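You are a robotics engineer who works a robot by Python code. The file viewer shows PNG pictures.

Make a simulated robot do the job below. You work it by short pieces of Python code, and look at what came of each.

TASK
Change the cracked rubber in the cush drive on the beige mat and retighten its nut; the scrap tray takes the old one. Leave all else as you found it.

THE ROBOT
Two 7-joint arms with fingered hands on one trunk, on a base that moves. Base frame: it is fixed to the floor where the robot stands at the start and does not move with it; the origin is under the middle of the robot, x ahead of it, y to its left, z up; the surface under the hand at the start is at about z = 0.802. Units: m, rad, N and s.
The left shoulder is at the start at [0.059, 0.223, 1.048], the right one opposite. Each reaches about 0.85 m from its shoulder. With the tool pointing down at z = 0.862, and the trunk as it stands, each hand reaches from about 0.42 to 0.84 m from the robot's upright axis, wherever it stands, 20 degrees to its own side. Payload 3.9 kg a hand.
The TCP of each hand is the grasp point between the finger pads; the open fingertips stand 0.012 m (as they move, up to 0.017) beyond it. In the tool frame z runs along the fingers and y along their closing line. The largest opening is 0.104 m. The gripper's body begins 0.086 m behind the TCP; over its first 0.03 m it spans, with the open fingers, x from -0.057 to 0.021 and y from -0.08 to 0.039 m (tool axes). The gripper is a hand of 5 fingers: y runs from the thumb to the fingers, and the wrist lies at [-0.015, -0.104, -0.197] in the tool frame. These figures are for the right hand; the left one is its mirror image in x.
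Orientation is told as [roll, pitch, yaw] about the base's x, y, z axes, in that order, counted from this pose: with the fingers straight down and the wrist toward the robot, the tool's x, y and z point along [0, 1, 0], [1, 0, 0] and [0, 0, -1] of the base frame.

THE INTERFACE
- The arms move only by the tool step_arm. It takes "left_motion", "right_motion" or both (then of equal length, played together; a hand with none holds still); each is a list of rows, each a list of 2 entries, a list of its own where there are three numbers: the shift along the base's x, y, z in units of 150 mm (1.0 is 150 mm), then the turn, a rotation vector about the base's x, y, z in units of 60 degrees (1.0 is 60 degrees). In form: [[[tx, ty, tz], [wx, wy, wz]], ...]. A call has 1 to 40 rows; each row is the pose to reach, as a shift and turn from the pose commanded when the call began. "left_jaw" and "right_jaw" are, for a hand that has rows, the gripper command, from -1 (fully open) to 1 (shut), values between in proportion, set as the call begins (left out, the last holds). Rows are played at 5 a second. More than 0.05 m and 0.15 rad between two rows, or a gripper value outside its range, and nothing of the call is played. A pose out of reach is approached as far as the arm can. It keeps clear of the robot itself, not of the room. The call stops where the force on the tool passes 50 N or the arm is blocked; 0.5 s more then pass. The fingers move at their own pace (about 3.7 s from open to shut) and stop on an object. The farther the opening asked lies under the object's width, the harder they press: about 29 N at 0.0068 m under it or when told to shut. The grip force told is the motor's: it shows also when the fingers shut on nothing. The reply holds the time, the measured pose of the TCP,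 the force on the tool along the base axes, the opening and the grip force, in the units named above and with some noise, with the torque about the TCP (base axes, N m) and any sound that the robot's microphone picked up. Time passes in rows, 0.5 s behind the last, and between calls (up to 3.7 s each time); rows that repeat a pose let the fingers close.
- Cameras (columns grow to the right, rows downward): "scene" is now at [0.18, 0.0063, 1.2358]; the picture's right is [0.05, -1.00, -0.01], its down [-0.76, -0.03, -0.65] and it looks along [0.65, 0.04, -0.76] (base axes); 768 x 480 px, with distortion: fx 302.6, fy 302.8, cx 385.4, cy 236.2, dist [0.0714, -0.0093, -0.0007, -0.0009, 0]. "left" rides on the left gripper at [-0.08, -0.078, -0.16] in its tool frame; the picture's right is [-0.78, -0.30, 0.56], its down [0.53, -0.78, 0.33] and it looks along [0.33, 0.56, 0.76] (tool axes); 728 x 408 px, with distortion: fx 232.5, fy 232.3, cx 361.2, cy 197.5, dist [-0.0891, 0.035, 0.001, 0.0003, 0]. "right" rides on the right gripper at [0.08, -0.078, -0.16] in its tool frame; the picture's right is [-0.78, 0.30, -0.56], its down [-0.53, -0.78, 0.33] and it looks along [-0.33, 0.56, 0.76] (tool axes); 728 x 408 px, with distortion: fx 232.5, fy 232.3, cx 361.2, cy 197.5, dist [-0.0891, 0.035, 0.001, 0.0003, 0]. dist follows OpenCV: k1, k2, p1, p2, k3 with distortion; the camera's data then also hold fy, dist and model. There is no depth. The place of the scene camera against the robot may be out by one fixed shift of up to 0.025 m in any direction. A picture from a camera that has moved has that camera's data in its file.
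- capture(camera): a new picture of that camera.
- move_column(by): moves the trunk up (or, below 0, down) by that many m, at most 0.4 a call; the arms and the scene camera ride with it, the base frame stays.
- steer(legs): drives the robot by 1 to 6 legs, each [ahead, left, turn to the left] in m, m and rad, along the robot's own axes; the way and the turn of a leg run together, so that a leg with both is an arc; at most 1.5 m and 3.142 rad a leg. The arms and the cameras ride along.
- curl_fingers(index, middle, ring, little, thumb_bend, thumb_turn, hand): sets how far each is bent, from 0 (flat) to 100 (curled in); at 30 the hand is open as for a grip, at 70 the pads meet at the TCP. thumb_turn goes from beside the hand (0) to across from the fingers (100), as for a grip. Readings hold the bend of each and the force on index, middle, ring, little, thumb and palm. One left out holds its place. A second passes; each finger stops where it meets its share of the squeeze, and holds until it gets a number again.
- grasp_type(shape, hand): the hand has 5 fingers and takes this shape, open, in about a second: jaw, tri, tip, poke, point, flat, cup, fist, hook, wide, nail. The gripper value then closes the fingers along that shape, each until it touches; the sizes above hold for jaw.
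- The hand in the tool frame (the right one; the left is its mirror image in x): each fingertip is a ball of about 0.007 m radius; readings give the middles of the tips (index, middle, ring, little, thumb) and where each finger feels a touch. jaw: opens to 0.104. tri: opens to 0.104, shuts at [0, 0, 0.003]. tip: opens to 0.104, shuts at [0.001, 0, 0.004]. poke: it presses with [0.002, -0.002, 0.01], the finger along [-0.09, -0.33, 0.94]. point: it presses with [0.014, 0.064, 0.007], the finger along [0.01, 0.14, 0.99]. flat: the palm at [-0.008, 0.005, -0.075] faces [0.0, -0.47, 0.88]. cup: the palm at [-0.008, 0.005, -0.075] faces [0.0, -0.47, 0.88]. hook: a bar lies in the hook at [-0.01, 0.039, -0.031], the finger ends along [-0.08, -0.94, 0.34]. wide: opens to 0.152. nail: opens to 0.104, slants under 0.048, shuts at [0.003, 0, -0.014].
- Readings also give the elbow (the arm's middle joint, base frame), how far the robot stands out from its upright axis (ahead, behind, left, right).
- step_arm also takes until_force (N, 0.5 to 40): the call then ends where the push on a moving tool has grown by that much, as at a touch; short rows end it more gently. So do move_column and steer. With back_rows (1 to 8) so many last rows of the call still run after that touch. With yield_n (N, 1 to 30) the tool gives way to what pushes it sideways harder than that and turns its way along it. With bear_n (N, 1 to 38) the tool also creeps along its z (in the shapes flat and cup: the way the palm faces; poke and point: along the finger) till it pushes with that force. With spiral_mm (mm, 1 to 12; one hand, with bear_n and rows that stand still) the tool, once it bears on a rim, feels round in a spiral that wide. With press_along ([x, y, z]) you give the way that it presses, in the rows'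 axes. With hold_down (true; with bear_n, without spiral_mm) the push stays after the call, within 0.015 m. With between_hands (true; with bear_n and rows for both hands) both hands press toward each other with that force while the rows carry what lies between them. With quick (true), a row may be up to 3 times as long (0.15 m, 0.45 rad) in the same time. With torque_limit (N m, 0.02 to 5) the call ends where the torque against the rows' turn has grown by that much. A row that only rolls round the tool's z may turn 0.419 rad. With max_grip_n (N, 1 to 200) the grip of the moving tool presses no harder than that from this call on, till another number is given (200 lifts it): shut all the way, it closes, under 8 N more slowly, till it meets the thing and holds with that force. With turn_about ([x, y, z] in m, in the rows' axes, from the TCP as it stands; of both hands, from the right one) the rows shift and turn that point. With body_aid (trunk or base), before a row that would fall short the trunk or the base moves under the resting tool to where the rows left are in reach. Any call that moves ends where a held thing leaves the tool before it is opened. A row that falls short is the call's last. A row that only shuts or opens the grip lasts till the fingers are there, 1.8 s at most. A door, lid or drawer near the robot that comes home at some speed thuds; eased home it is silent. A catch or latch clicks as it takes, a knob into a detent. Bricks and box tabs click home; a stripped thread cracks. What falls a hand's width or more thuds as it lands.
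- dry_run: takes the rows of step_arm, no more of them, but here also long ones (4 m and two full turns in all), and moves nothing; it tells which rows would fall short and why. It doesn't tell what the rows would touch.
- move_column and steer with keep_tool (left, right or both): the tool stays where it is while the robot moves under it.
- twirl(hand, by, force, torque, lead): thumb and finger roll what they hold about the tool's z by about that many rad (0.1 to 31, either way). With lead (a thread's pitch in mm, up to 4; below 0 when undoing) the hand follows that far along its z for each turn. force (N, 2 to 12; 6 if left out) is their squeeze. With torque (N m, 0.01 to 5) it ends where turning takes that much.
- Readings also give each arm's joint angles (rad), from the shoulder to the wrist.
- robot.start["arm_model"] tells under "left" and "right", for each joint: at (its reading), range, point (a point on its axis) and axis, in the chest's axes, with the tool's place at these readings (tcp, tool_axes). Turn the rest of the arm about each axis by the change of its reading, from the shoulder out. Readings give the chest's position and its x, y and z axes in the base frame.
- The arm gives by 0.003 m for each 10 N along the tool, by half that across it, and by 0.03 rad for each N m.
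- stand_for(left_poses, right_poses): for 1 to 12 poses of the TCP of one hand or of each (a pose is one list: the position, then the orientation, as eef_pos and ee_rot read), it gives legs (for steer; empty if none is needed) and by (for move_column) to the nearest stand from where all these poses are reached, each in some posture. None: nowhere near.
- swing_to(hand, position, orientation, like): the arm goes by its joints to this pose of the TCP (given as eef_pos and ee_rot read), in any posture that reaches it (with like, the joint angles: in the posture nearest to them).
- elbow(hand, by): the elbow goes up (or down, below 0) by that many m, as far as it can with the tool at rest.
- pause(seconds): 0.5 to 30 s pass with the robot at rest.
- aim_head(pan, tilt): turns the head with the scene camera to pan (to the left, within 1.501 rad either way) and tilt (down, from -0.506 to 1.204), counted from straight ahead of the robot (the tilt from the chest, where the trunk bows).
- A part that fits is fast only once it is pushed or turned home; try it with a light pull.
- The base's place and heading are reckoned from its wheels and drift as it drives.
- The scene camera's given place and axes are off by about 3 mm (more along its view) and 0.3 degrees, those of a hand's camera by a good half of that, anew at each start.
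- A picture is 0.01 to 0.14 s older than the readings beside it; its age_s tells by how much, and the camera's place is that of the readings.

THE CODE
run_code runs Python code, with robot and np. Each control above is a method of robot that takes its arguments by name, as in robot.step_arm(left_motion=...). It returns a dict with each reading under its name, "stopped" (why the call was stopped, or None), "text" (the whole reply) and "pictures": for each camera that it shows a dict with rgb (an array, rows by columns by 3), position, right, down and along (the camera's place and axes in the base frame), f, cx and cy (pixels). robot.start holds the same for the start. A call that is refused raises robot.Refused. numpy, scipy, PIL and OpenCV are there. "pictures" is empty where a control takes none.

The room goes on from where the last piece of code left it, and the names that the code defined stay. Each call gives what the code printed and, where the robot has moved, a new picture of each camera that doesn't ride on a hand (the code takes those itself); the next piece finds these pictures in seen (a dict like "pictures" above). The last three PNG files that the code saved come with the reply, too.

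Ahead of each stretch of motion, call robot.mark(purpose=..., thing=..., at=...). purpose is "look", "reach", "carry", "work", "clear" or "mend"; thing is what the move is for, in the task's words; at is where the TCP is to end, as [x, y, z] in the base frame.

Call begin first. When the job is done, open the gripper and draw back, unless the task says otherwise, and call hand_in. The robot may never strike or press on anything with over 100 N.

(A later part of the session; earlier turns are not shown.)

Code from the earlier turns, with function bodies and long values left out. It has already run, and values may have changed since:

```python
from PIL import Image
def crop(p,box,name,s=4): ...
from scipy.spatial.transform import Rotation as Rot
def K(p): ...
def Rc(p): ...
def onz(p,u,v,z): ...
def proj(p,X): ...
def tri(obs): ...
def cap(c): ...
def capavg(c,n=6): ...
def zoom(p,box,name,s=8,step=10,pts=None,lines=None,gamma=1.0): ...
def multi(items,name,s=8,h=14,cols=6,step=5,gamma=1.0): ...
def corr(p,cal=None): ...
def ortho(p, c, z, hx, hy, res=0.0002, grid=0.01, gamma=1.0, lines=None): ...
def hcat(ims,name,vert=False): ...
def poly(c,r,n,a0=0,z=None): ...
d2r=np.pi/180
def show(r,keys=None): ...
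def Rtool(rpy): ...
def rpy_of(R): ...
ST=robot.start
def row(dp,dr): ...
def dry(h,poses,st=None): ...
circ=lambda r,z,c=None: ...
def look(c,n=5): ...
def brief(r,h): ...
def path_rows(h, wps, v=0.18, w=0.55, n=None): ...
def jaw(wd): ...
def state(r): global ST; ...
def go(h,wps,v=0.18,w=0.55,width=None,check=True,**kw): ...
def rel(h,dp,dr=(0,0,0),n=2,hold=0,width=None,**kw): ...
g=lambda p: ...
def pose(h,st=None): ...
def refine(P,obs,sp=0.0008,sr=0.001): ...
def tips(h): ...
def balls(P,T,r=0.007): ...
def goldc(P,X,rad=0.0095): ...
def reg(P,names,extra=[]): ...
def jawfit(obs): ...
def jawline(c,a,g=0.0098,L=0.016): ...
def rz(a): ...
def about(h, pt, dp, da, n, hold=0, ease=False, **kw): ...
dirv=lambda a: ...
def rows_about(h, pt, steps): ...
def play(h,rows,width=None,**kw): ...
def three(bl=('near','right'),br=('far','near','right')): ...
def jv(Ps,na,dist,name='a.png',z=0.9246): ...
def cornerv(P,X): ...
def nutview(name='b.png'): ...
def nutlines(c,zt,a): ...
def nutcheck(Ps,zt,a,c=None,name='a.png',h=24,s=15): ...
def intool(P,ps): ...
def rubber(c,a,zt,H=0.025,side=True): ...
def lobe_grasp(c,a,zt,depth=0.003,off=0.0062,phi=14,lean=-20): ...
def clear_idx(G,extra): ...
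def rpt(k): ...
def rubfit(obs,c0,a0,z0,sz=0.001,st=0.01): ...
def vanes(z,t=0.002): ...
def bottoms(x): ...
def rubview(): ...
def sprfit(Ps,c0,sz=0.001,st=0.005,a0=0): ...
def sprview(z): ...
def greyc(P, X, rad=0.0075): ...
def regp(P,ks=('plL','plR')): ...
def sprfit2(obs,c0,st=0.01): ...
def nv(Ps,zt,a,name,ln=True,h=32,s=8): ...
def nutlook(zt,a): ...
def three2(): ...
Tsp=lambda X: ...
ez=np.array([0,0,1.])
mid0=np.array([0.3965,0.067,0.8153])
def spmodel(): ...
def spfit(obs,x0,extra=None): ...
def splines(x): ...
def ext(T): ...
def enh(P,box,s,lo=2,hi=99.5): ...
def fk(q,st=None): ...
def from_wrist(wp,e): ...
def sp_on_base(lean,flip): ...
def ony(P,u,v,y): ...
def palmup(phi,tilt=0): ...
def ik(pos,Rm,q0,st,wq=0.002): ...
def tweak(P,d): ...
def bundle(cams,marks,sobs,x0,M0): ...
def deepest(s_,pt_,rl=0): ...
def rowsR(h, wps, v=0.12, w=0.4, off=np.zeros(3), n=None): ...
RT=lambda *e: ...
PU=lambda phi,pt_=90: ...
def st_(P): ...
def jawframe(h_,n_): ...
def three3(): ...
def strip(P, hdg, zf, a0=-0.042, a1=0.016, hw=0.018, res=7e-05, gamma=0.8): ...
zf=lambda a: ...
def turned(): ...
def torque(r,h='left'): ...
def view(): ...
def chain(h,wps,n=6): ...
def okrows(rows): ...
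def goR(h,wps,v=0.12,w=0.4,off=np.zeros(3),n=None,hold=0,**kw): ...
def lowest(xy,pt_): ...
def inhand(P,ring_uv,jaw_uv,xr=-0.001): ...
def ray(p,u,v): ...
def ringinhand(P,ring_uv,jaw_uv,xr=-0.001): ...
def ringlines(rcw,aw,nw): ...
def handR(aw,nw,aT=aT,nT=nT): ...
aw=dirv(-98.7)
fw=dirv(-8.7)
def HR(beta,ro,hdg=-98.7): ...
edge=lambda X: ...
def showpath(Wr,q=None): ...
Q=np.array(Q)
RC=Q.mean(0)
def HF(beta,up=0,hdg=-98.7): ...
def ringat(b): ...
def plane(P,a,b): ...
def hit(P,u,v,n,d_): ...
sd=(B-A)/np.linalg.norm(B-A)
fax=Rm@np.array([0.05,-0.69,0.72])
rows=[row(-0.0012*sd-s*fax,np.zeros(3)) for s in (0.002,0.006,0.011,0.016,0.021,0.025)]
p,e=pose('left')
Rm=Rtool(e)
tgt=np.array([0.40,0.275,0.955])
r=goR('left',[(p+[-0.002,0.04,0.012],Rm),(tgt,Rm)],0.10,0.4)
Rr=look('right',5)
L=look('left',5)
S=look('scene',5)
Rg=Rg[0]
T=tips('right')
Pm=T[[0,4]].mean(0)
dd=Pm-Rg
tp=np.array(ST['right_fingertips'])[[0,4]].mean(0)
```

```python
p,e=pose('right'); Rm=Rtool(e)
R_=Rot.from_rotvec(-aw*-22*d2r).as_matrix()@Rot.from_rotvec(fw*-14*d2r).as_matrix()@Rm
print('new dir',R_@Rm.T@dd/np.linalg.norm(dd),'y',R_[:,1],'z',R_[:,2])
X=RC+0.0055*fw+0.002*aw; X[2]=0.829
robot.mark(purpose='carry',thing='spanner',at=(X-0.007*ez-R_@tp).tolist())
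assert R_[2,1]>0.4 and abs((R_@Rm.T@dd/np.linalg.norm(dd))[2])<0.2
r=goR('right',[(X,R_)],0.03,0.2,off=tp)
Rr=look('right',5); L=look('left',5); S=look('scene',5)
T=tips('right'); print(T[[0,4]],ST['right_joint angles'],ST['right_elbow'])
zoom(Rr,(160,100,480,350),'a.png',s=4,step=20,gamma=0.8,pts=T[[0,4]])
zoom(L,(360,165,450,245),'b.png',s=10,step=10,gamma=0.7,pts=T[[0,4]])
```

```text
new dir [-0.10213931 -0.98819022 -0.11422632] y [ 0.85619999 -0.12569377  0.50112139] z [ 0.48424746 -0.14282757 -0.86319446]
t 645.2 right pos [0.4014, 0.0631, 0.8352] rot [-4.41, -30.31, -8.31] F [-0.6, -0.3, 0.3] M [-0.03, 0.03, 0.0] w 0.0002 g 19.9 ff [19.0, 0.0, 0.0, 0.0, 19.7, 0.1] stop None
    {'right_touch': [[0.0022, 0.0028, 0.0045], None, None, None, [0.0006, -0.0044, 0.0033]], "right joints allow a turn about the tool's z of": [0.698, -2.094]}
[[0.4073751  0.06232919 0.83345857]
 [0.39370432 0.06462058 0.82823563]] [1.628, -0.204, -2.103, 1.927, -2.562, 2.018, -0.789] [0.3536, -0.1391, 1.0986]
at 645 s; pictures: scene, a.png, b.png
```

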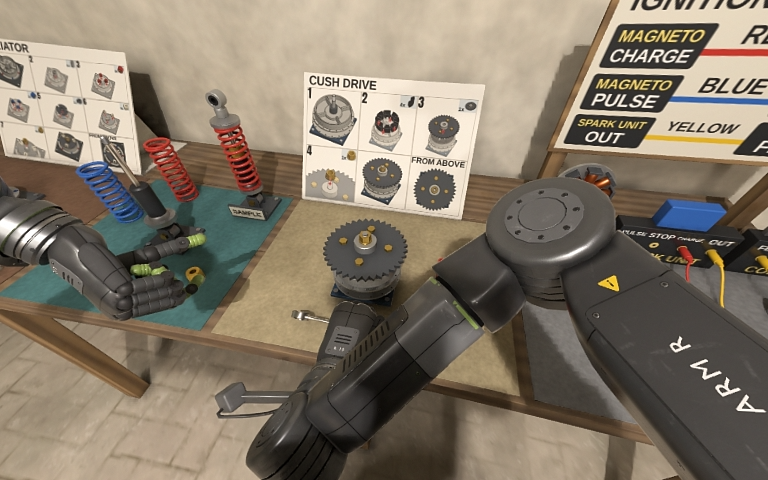

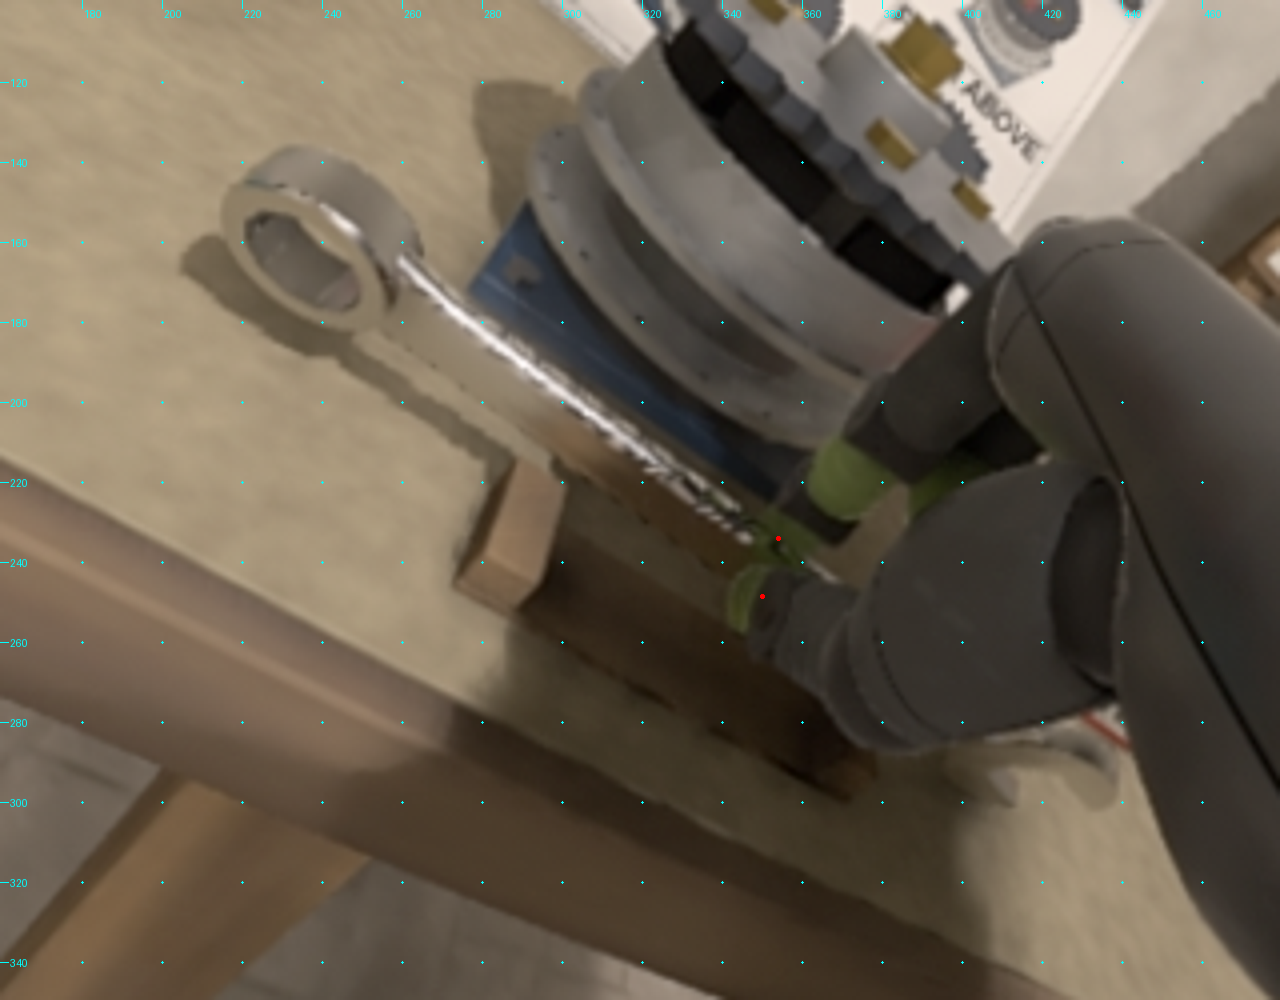

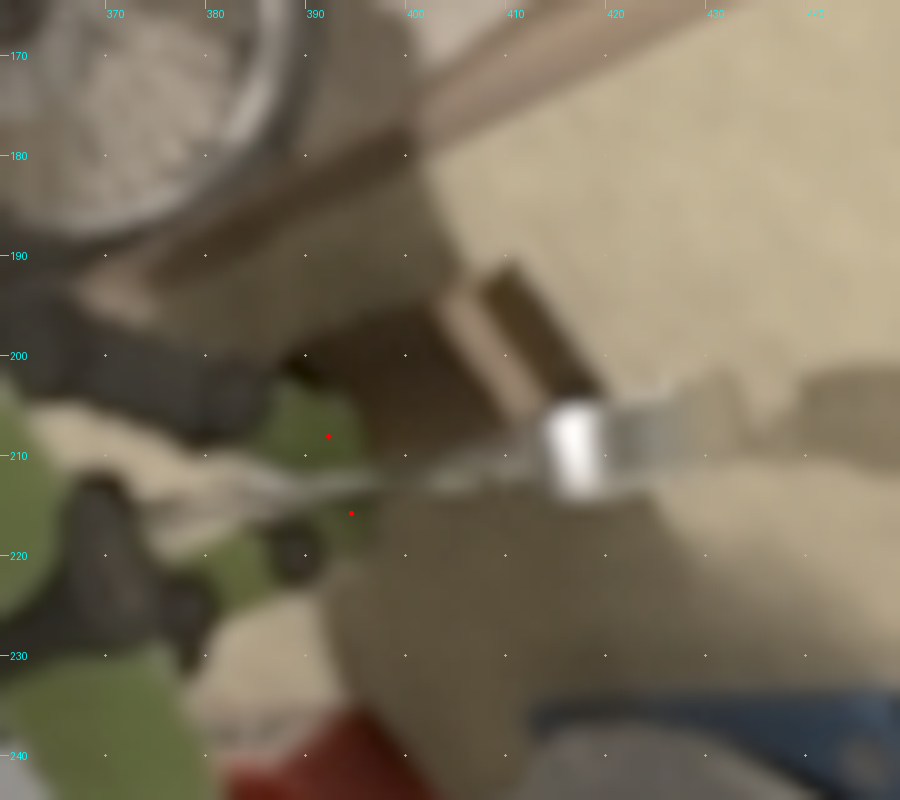

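```python
zoom(S,(280,295,340,335),'a.png',s=14,step=10,gamma=0.8)
Rg=tri([(Rr,239.5,159),(L,423.5,207),(S,299.5,315.5)]); print(Rg); Rg=Rg[0]
Pm=T[[0,4]].mean(0); dd=Pm-Rg; print(Pm,np.linalg.norm(dd),np.arctan2(dd[1],dd[0])/d2r,np.arcsin(dd[2]/np.linalg.norm(dd))/d2r)
for X in (Rg,Pm): print((X-RC)@aw,(X-RC)@fw)
n_,_=plane(L,(383,213),(430,206.5)); print(n_, np.arcsin(n_[2])/d2r)
zoom(Rr,(200,120,400,320),'b.png',s=5,step=20,gamma=0.7,pts=Q)
```

```text
(array([0.41890859, 0.16799656, 0.83435564]), [array([ 0.4, -1.2]), array([ 0.2, -0.3]), array([0.2, 0.2])])
[0.40053971 0.06347489 0.8308471 ] 0.10618147791541069 -99.96750807099981 -1.893559348741067
-0.10272825091708149 0.007799121453261162
0.0033692782852771793 0.005451628885601296
[ 0.85862743 -0.1831566   0.47876153] 28.604546506935115
at 645 s; pictures: a.png, b.png
```

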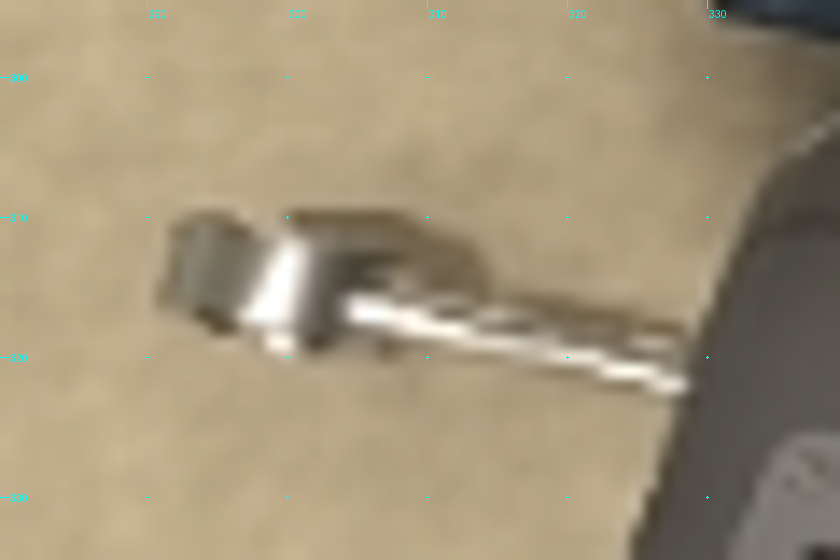

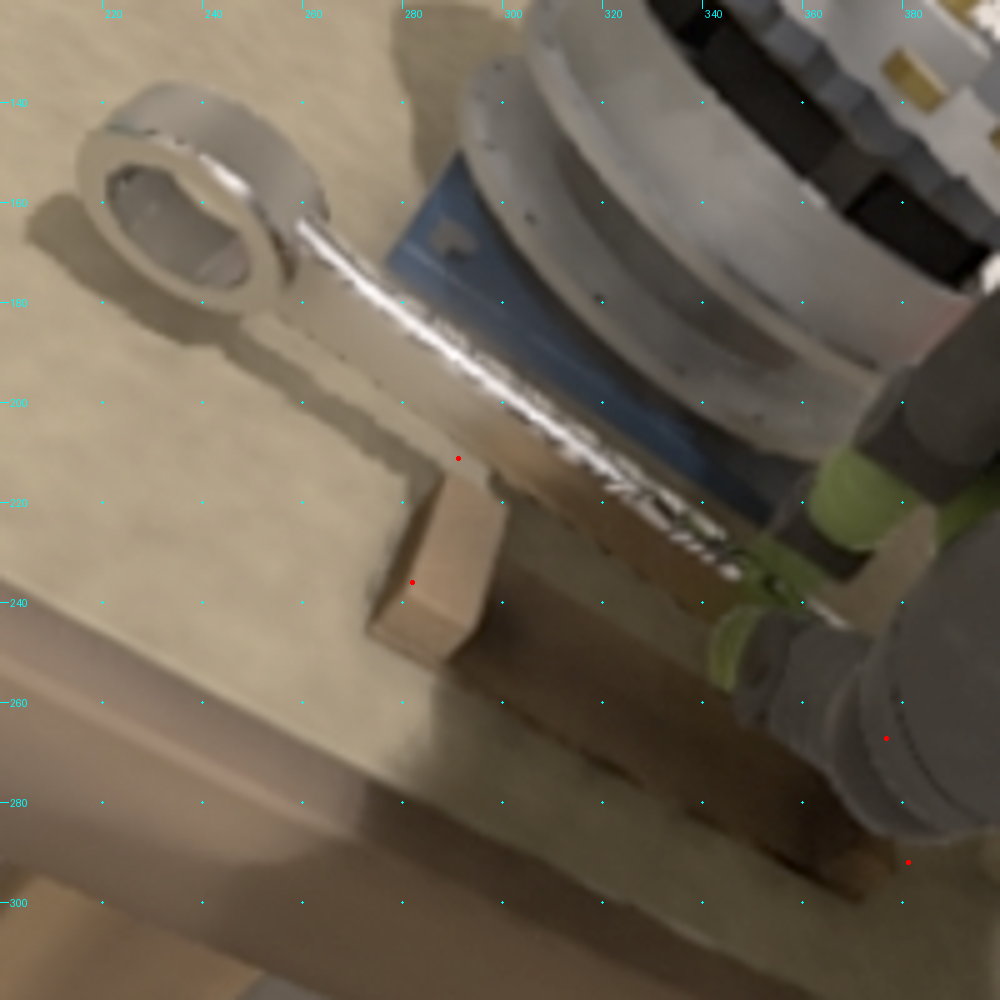

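```python
r=rel('right',tuple(-0.0015*fw-0.0105*ez),n=5,until_force=2.5)
Rr=look('right',5); L=look('left',5)
T=tips('right'); print(T[[0,4]],(T[[0,4]]-RC)@fw,ST['right_joint angles'])
zoom(Rr,(160,100,480,350),'a.png',s=4,step=20,gamma=0.8,pts=T[[0,4]])
zoom(L,(360,165,450,245),'b.png',s=10,step=10,gamma=0.7,pts=T[[0,4]])
```

```text
t 646.6 right pos [0.399, 0.0636, 0.8289] rot [-4.41, -30.31, -8.31] F [-1.2, 0.4, 0.4] M [-0.03, -0.02, 0.01] w 0.0002 g 20.1 ff [19.9, 0.0, 0.0, 0.1, 20.2, 0.0] stop stopped in row 5 (right hand): the force on the tool changed by as much as was asked; the commanded pose now lies on the row's line, as far along as the tool got
    {'right_touch': [[0.0009, 0.0015, 0.0041], None, None, None, [0.0, -0.0045, 0.0035]], "right joints allow a turn about the tool's z of": [0.698, -2.094], 'stopped in row 5 (right hand)': "the force on the tool changed by as much as was asked; the commanded pose now lies on the row's line, as far along as the tool got"}
[[0.40733117 0.06222773 0.82748709]
 [0.39239942 0.06471909 0.82325912]] [ 0.01235359 -0.0027832 ] [1.618, -0.211, -2.115, 1.918, -2.566, 2.014, -0.782]
at 647 s; pictures: scene, a.png, b.png
```

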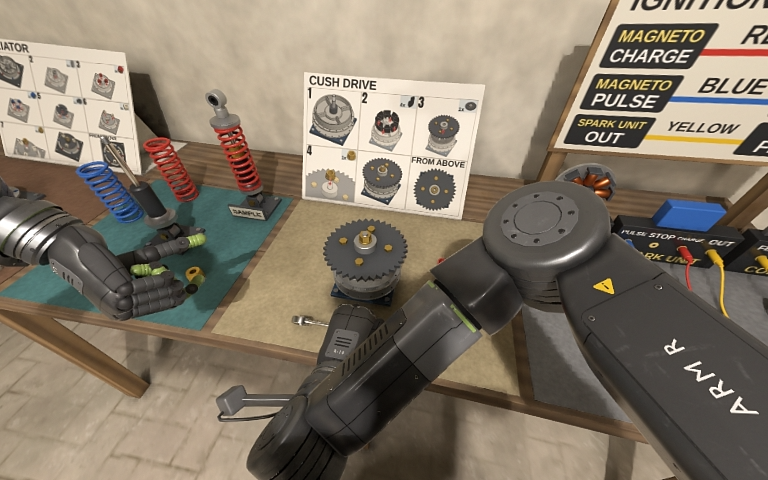

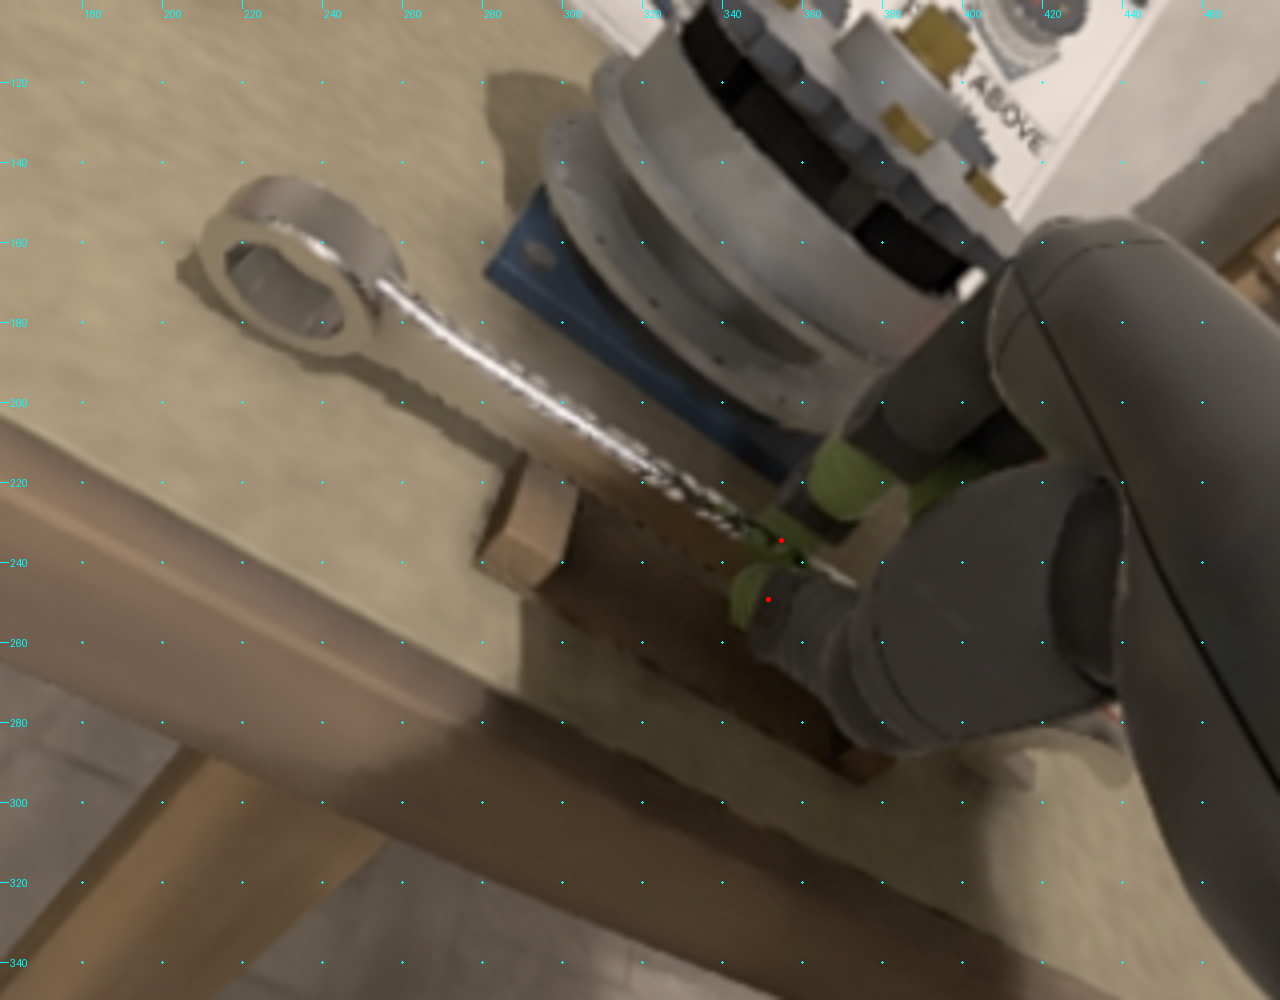

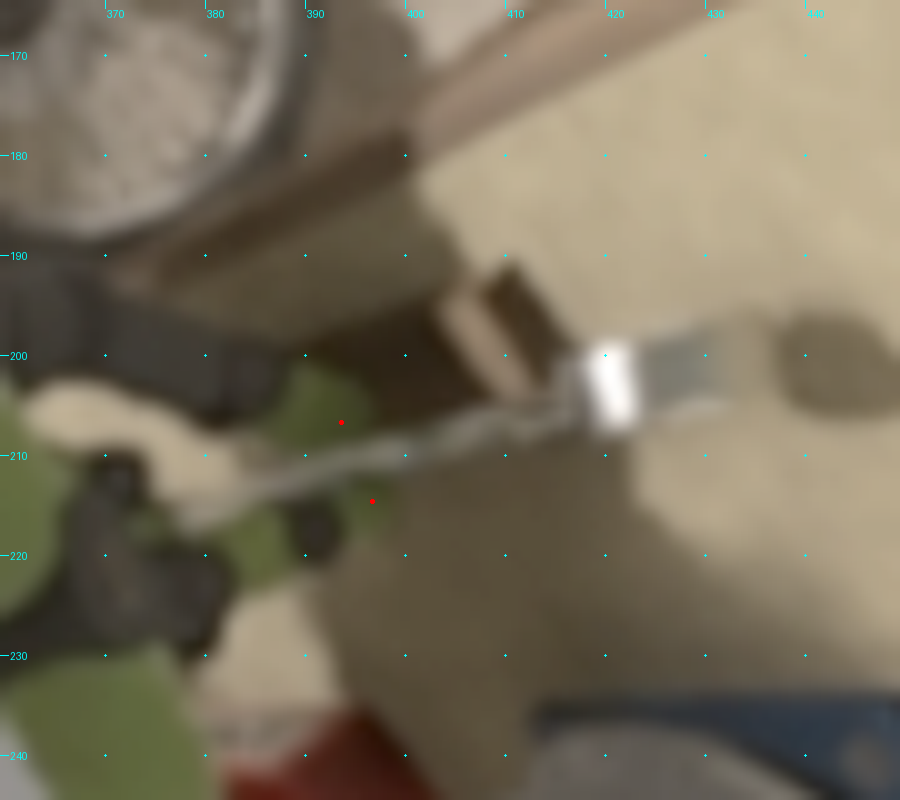

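```python
p,e=pose('right')
robot.mark(purpose='clear',thing='spanner',at=(p-0.008*fw).tolist())
r=rel('right',tuple(-0.008*fw),n=4,hold=2,width=0.026)
Rr=look('right',5); L=look('left',5)
T=tips('right'); print(T[[0,4]],(T[[0,4]]-RC)@fw,ST['right_joint angles'])
zoom(Rr,(160,100,480,350),'a.png',s=4,step=20,gamma=0.8,pts=T[[0,4]])
zoom(L,(360,165,450,245),'b.png',s=10,step=10,gamma=0.7,pts=T[[0,4]])
```

```text
t 648.3 right pos [0.3912, 0.0642, 0.8297] rot [-4.3, -30.31, -8.31] F [0.1, -0.3, 0.5] M [-0.04, 0.04, 0.02] w 0.026 g 0.0 ff [0.0, 0.0, 0.1, 0.0, 0.1, 0.0] stop None
    {'left_mean force': [0.09, 0.03, 0.0], 'right_mean force': [-0.31, 0.31, -0.33], "right joints allow a turn about the tool's z of": [0.524, -2.094]}
[[0.41008051 0.06122483 0.83644258]
 [0.37397075 0.06632649 0.81560372]] [ 0.015223   -0.02124296] [1.644, -0.241, -2.136, 1.932, -2.519, 2.012, -0.73]
at 648 s; pictures: scene, a.png, b.png
```

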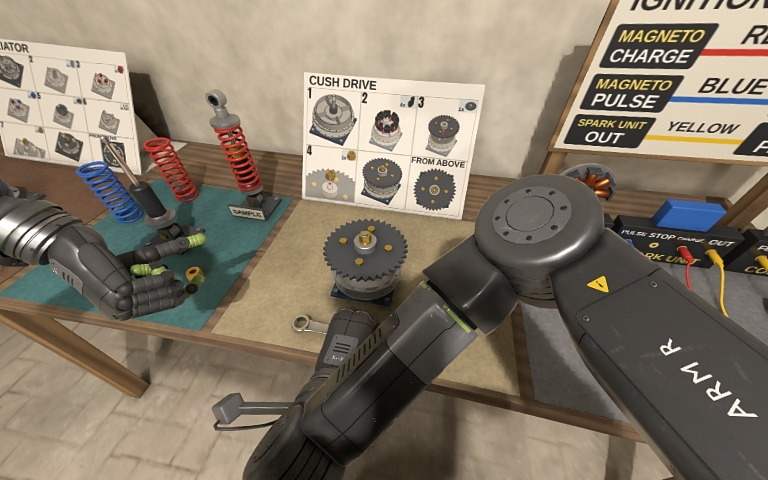

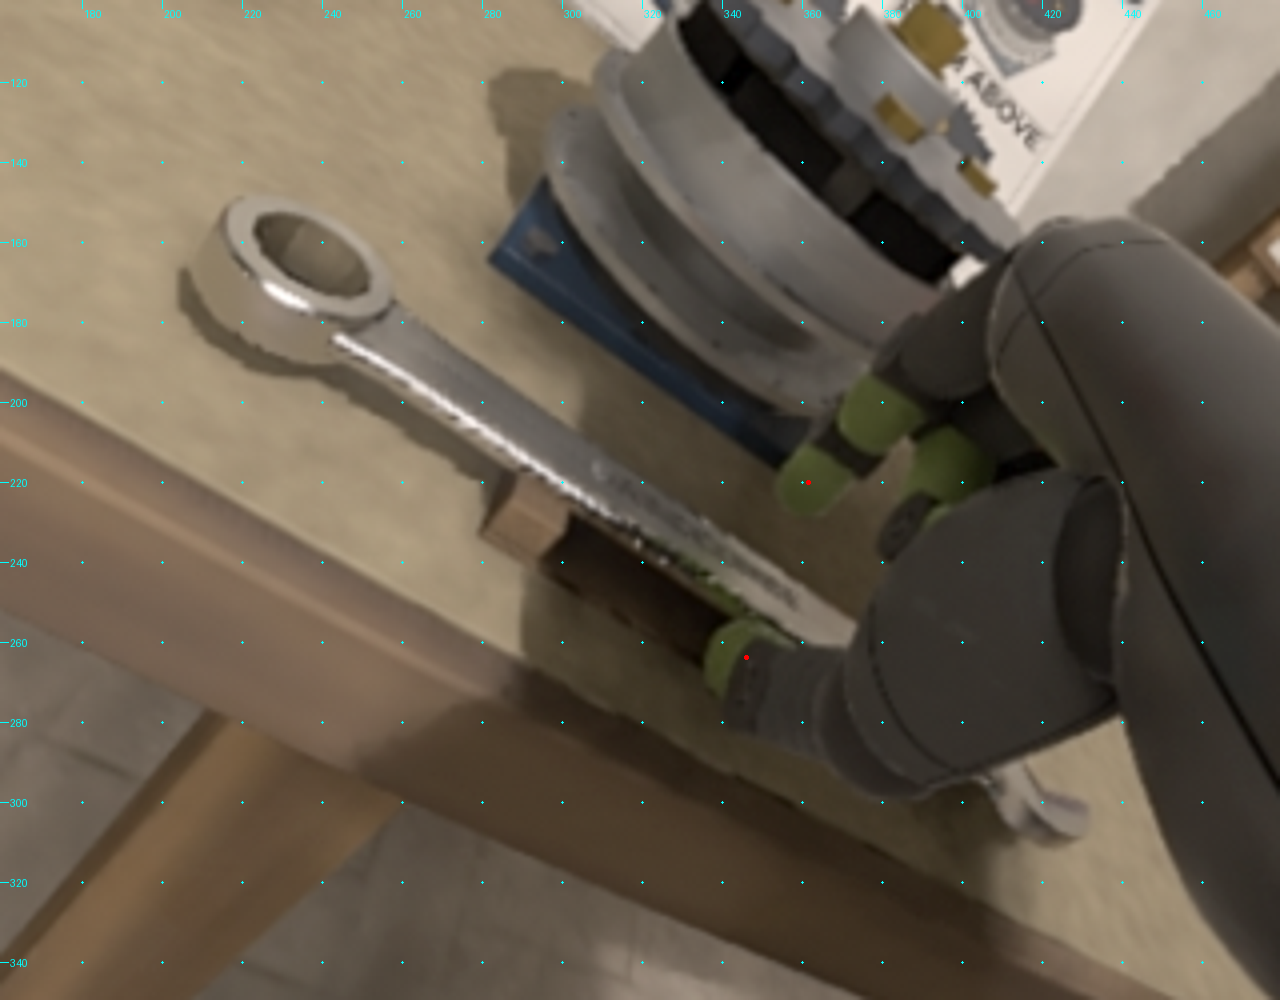

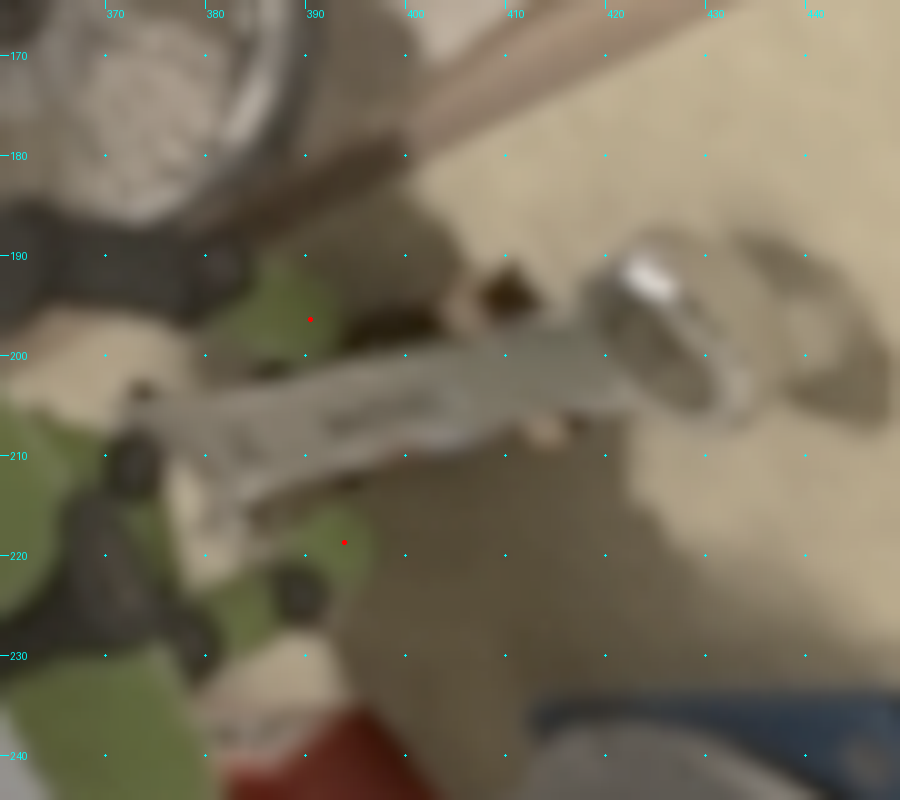

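```python
p,e=pose('right'); Rm=Rtool(e)
tgt=np.array([0.43,-0.15,1.02])
robot.mark(purpose='clear',thing='spanner',at=tgt.tolist())
r=goR('right',[(p+0.035*ez-0.005*fw,RT(-2,-24,-8.3)),(np.array([0.392,0.01,0.945]),RT(3,-10,-6)),(tgt,RT(0,0,0))],0.13,0.4)
Rr=look('right',8); L=look('left',8); S=look('scene',8)
Image.fromarray(S['rgb']).resize((1536,960)).save('a.png')
x0=np.r_[mid0,0,0,0]
zoom(S,(280,205,510,385),'b.png',s=6,step=20,gamma=0.85,lines=splines(x0))
Image.fromarray(robot.start['pictures']['scene']['rgb']).resize((1536,960)).save('c.png')
```

```text
t 651.6 right pos [0.4304, -0.1501, 1.0204] rot [0.29, 0.23, 0.29] F [-0.9, -0.1, 0.0] M [-0.01, -0.04, 0.0] w 0.0247 g 0.0 ff [0.0, 0.0, 0.0, 0.0, 0.0, 0.0] stop None
    {"right joints allow a turn about the tool's z of": [5.236, -0.873]}
at 652 s; pictures: scene, a.png, b.png, c.png
```

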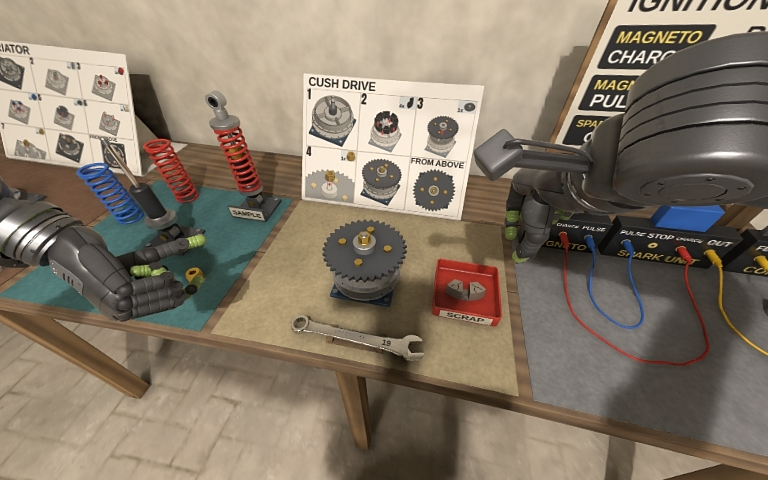

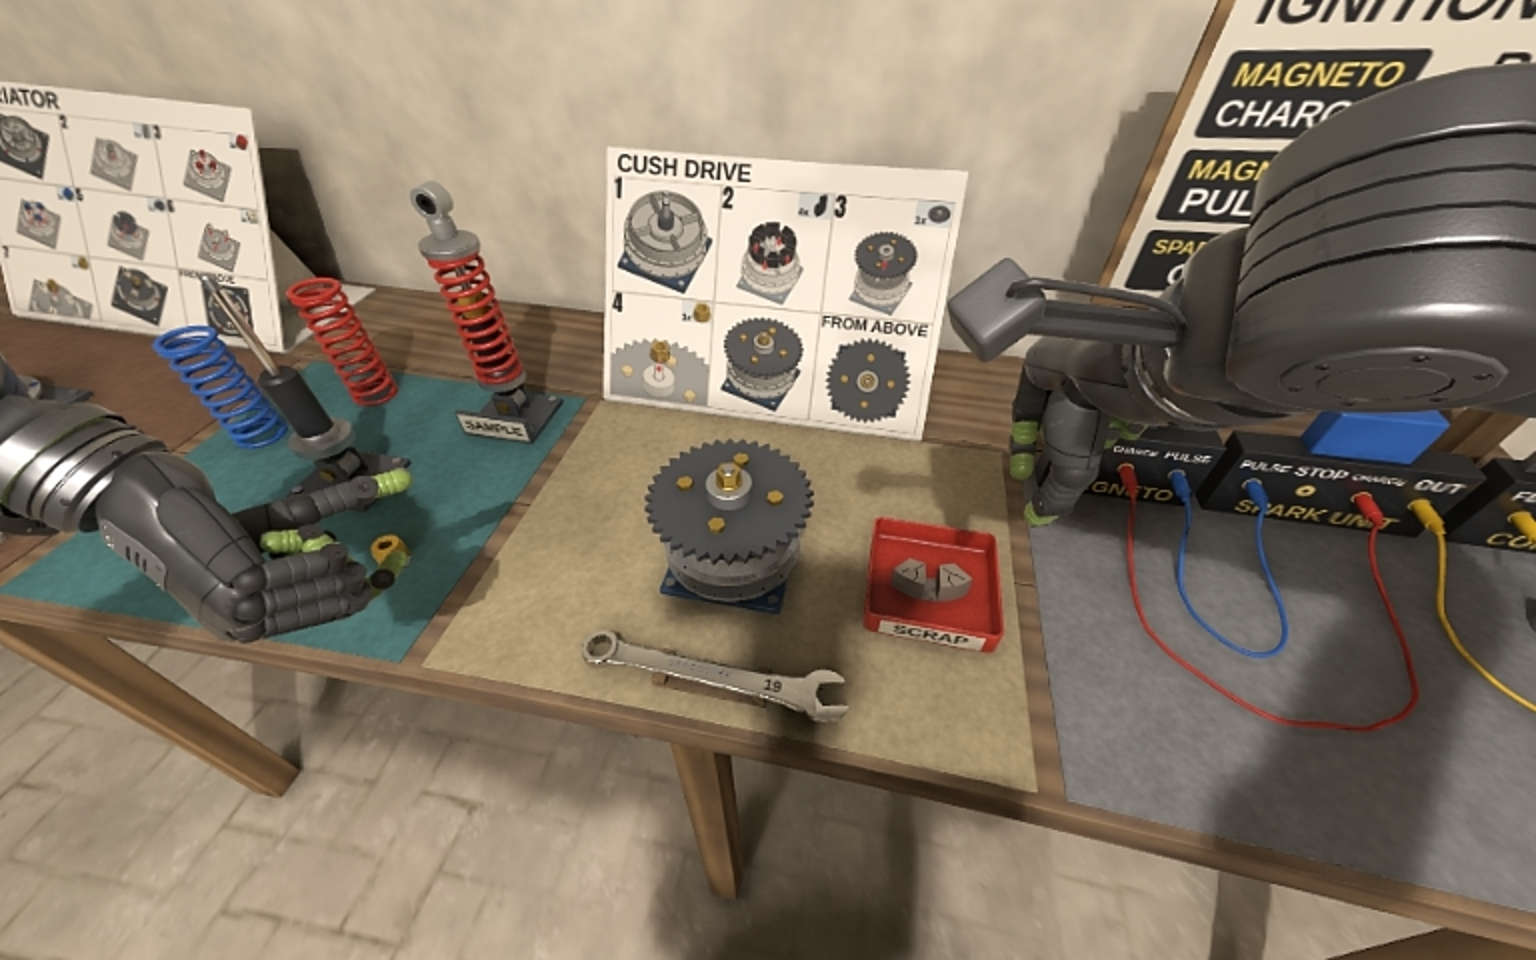

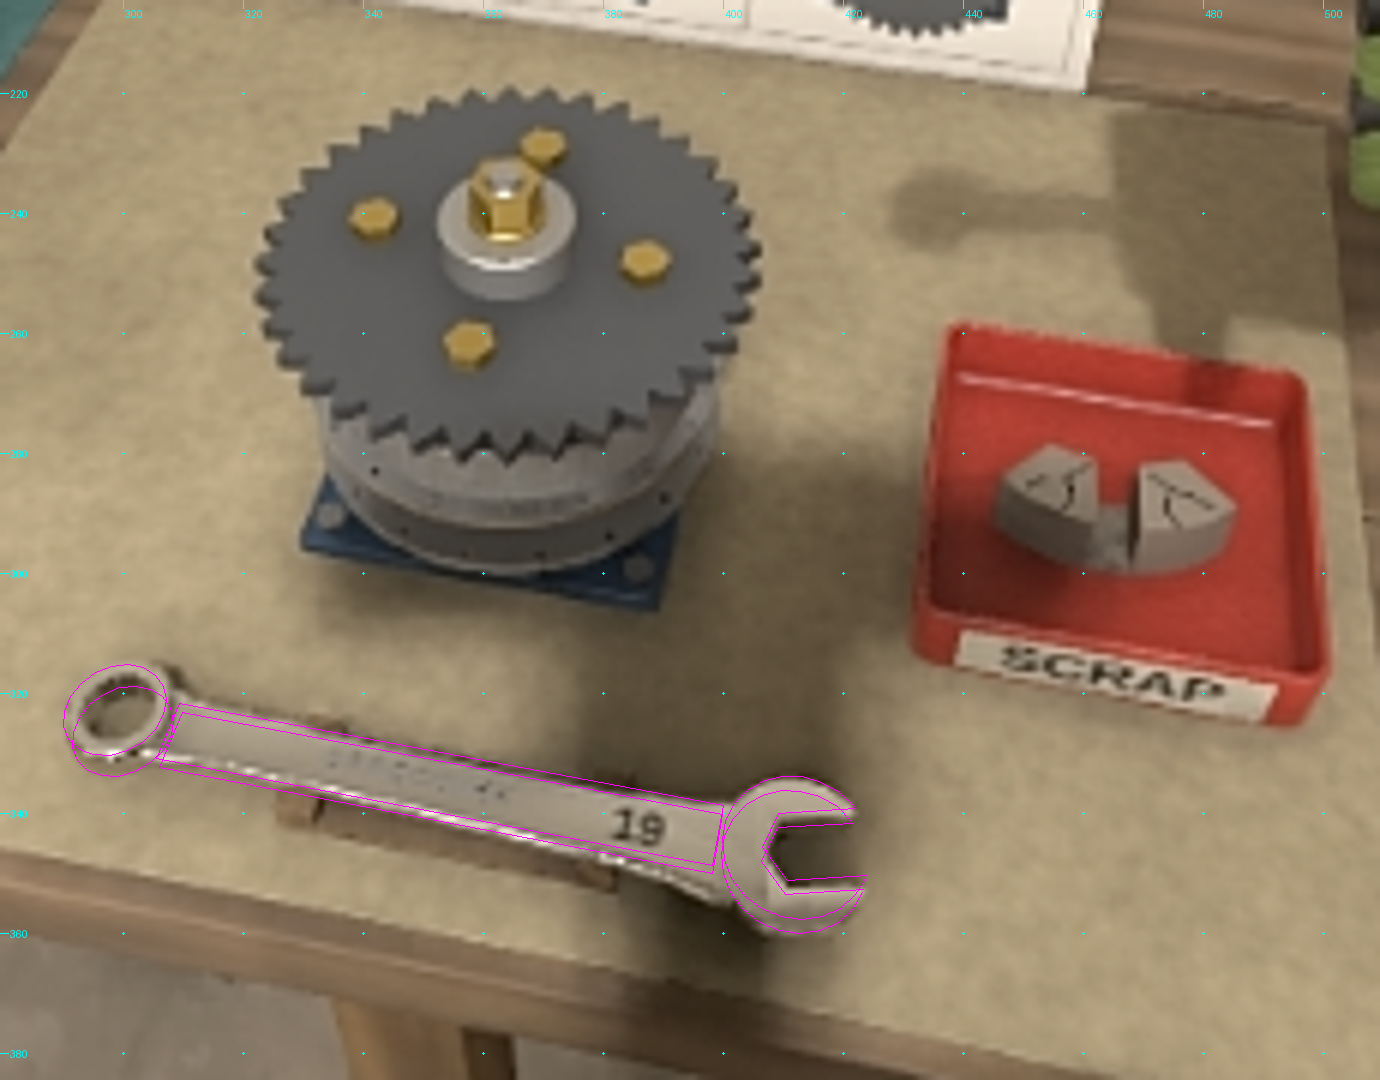

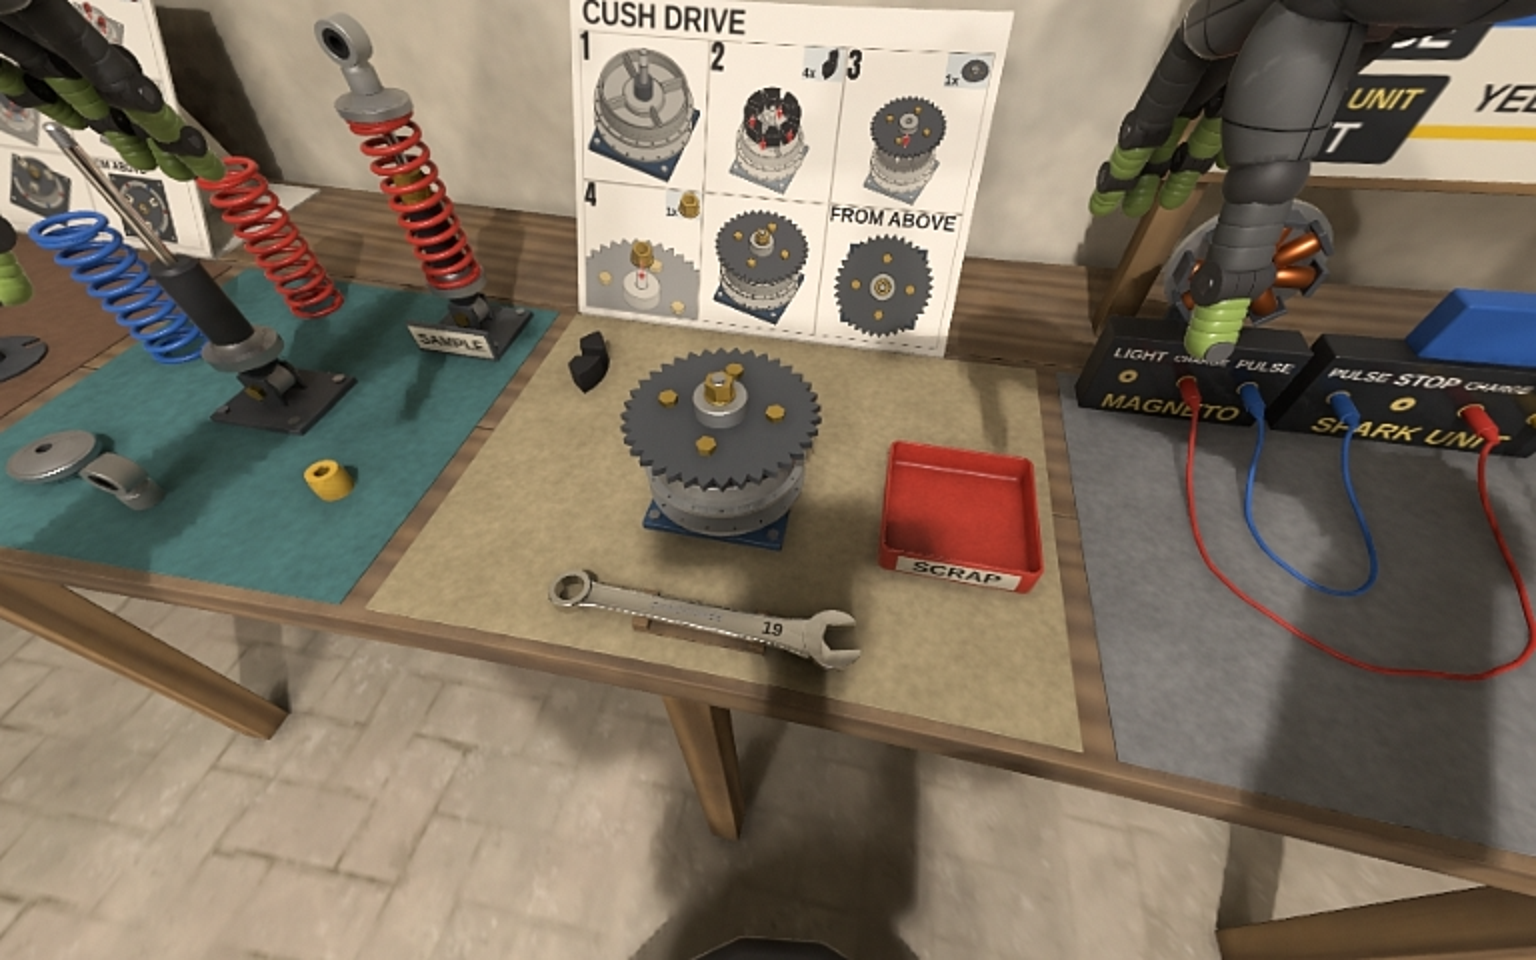

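```python
S0=dict(robot.start['pictures']['scene']); S0['cam']='scene'; S0=corr(S0)
nutcheck([S0],0.93,-9,name='a.png')
nutcheck([S,Rr],0.93,-14,name='b.png')
print(ST['left_finger forces'],ST['right_finger forces'],ST['left_width'],ST['right_width'])
```

```text
[0.1, 0.1, 0.0, 0.1, 0.0, 0.0] [0.0, 0.0, 0.0, 0.0, 0.0, 0.0] 0.0426 0.0247
at 652 s; pictures: a.png, b.png
```

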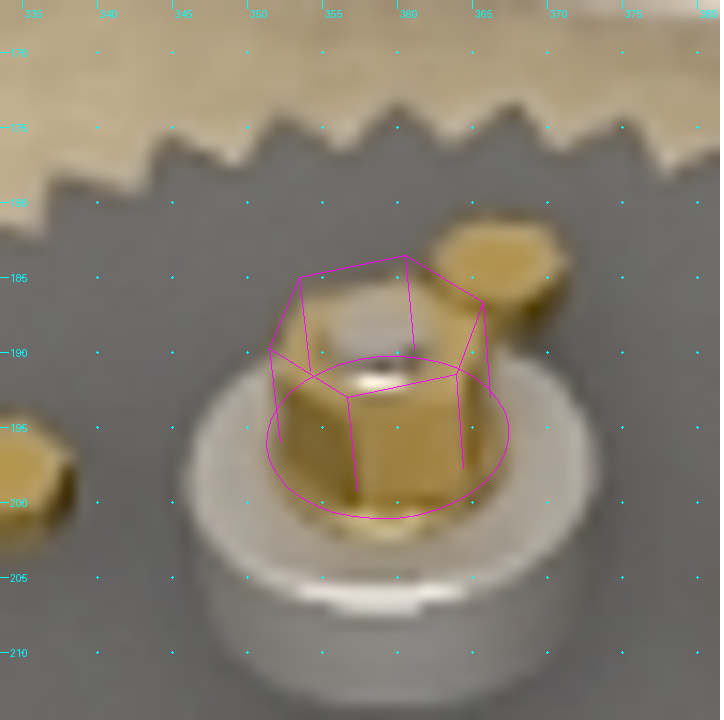

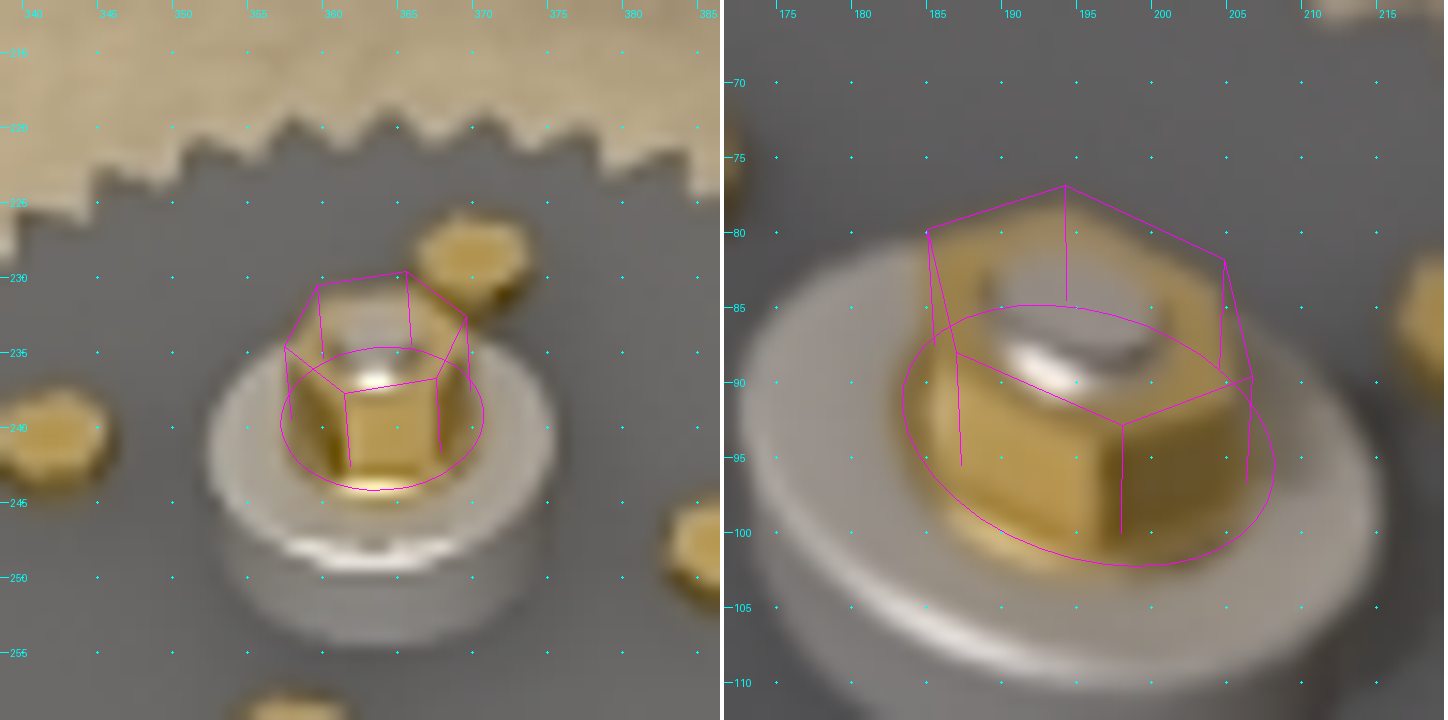

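Request:
hand_in()

```text
Handed in.
```

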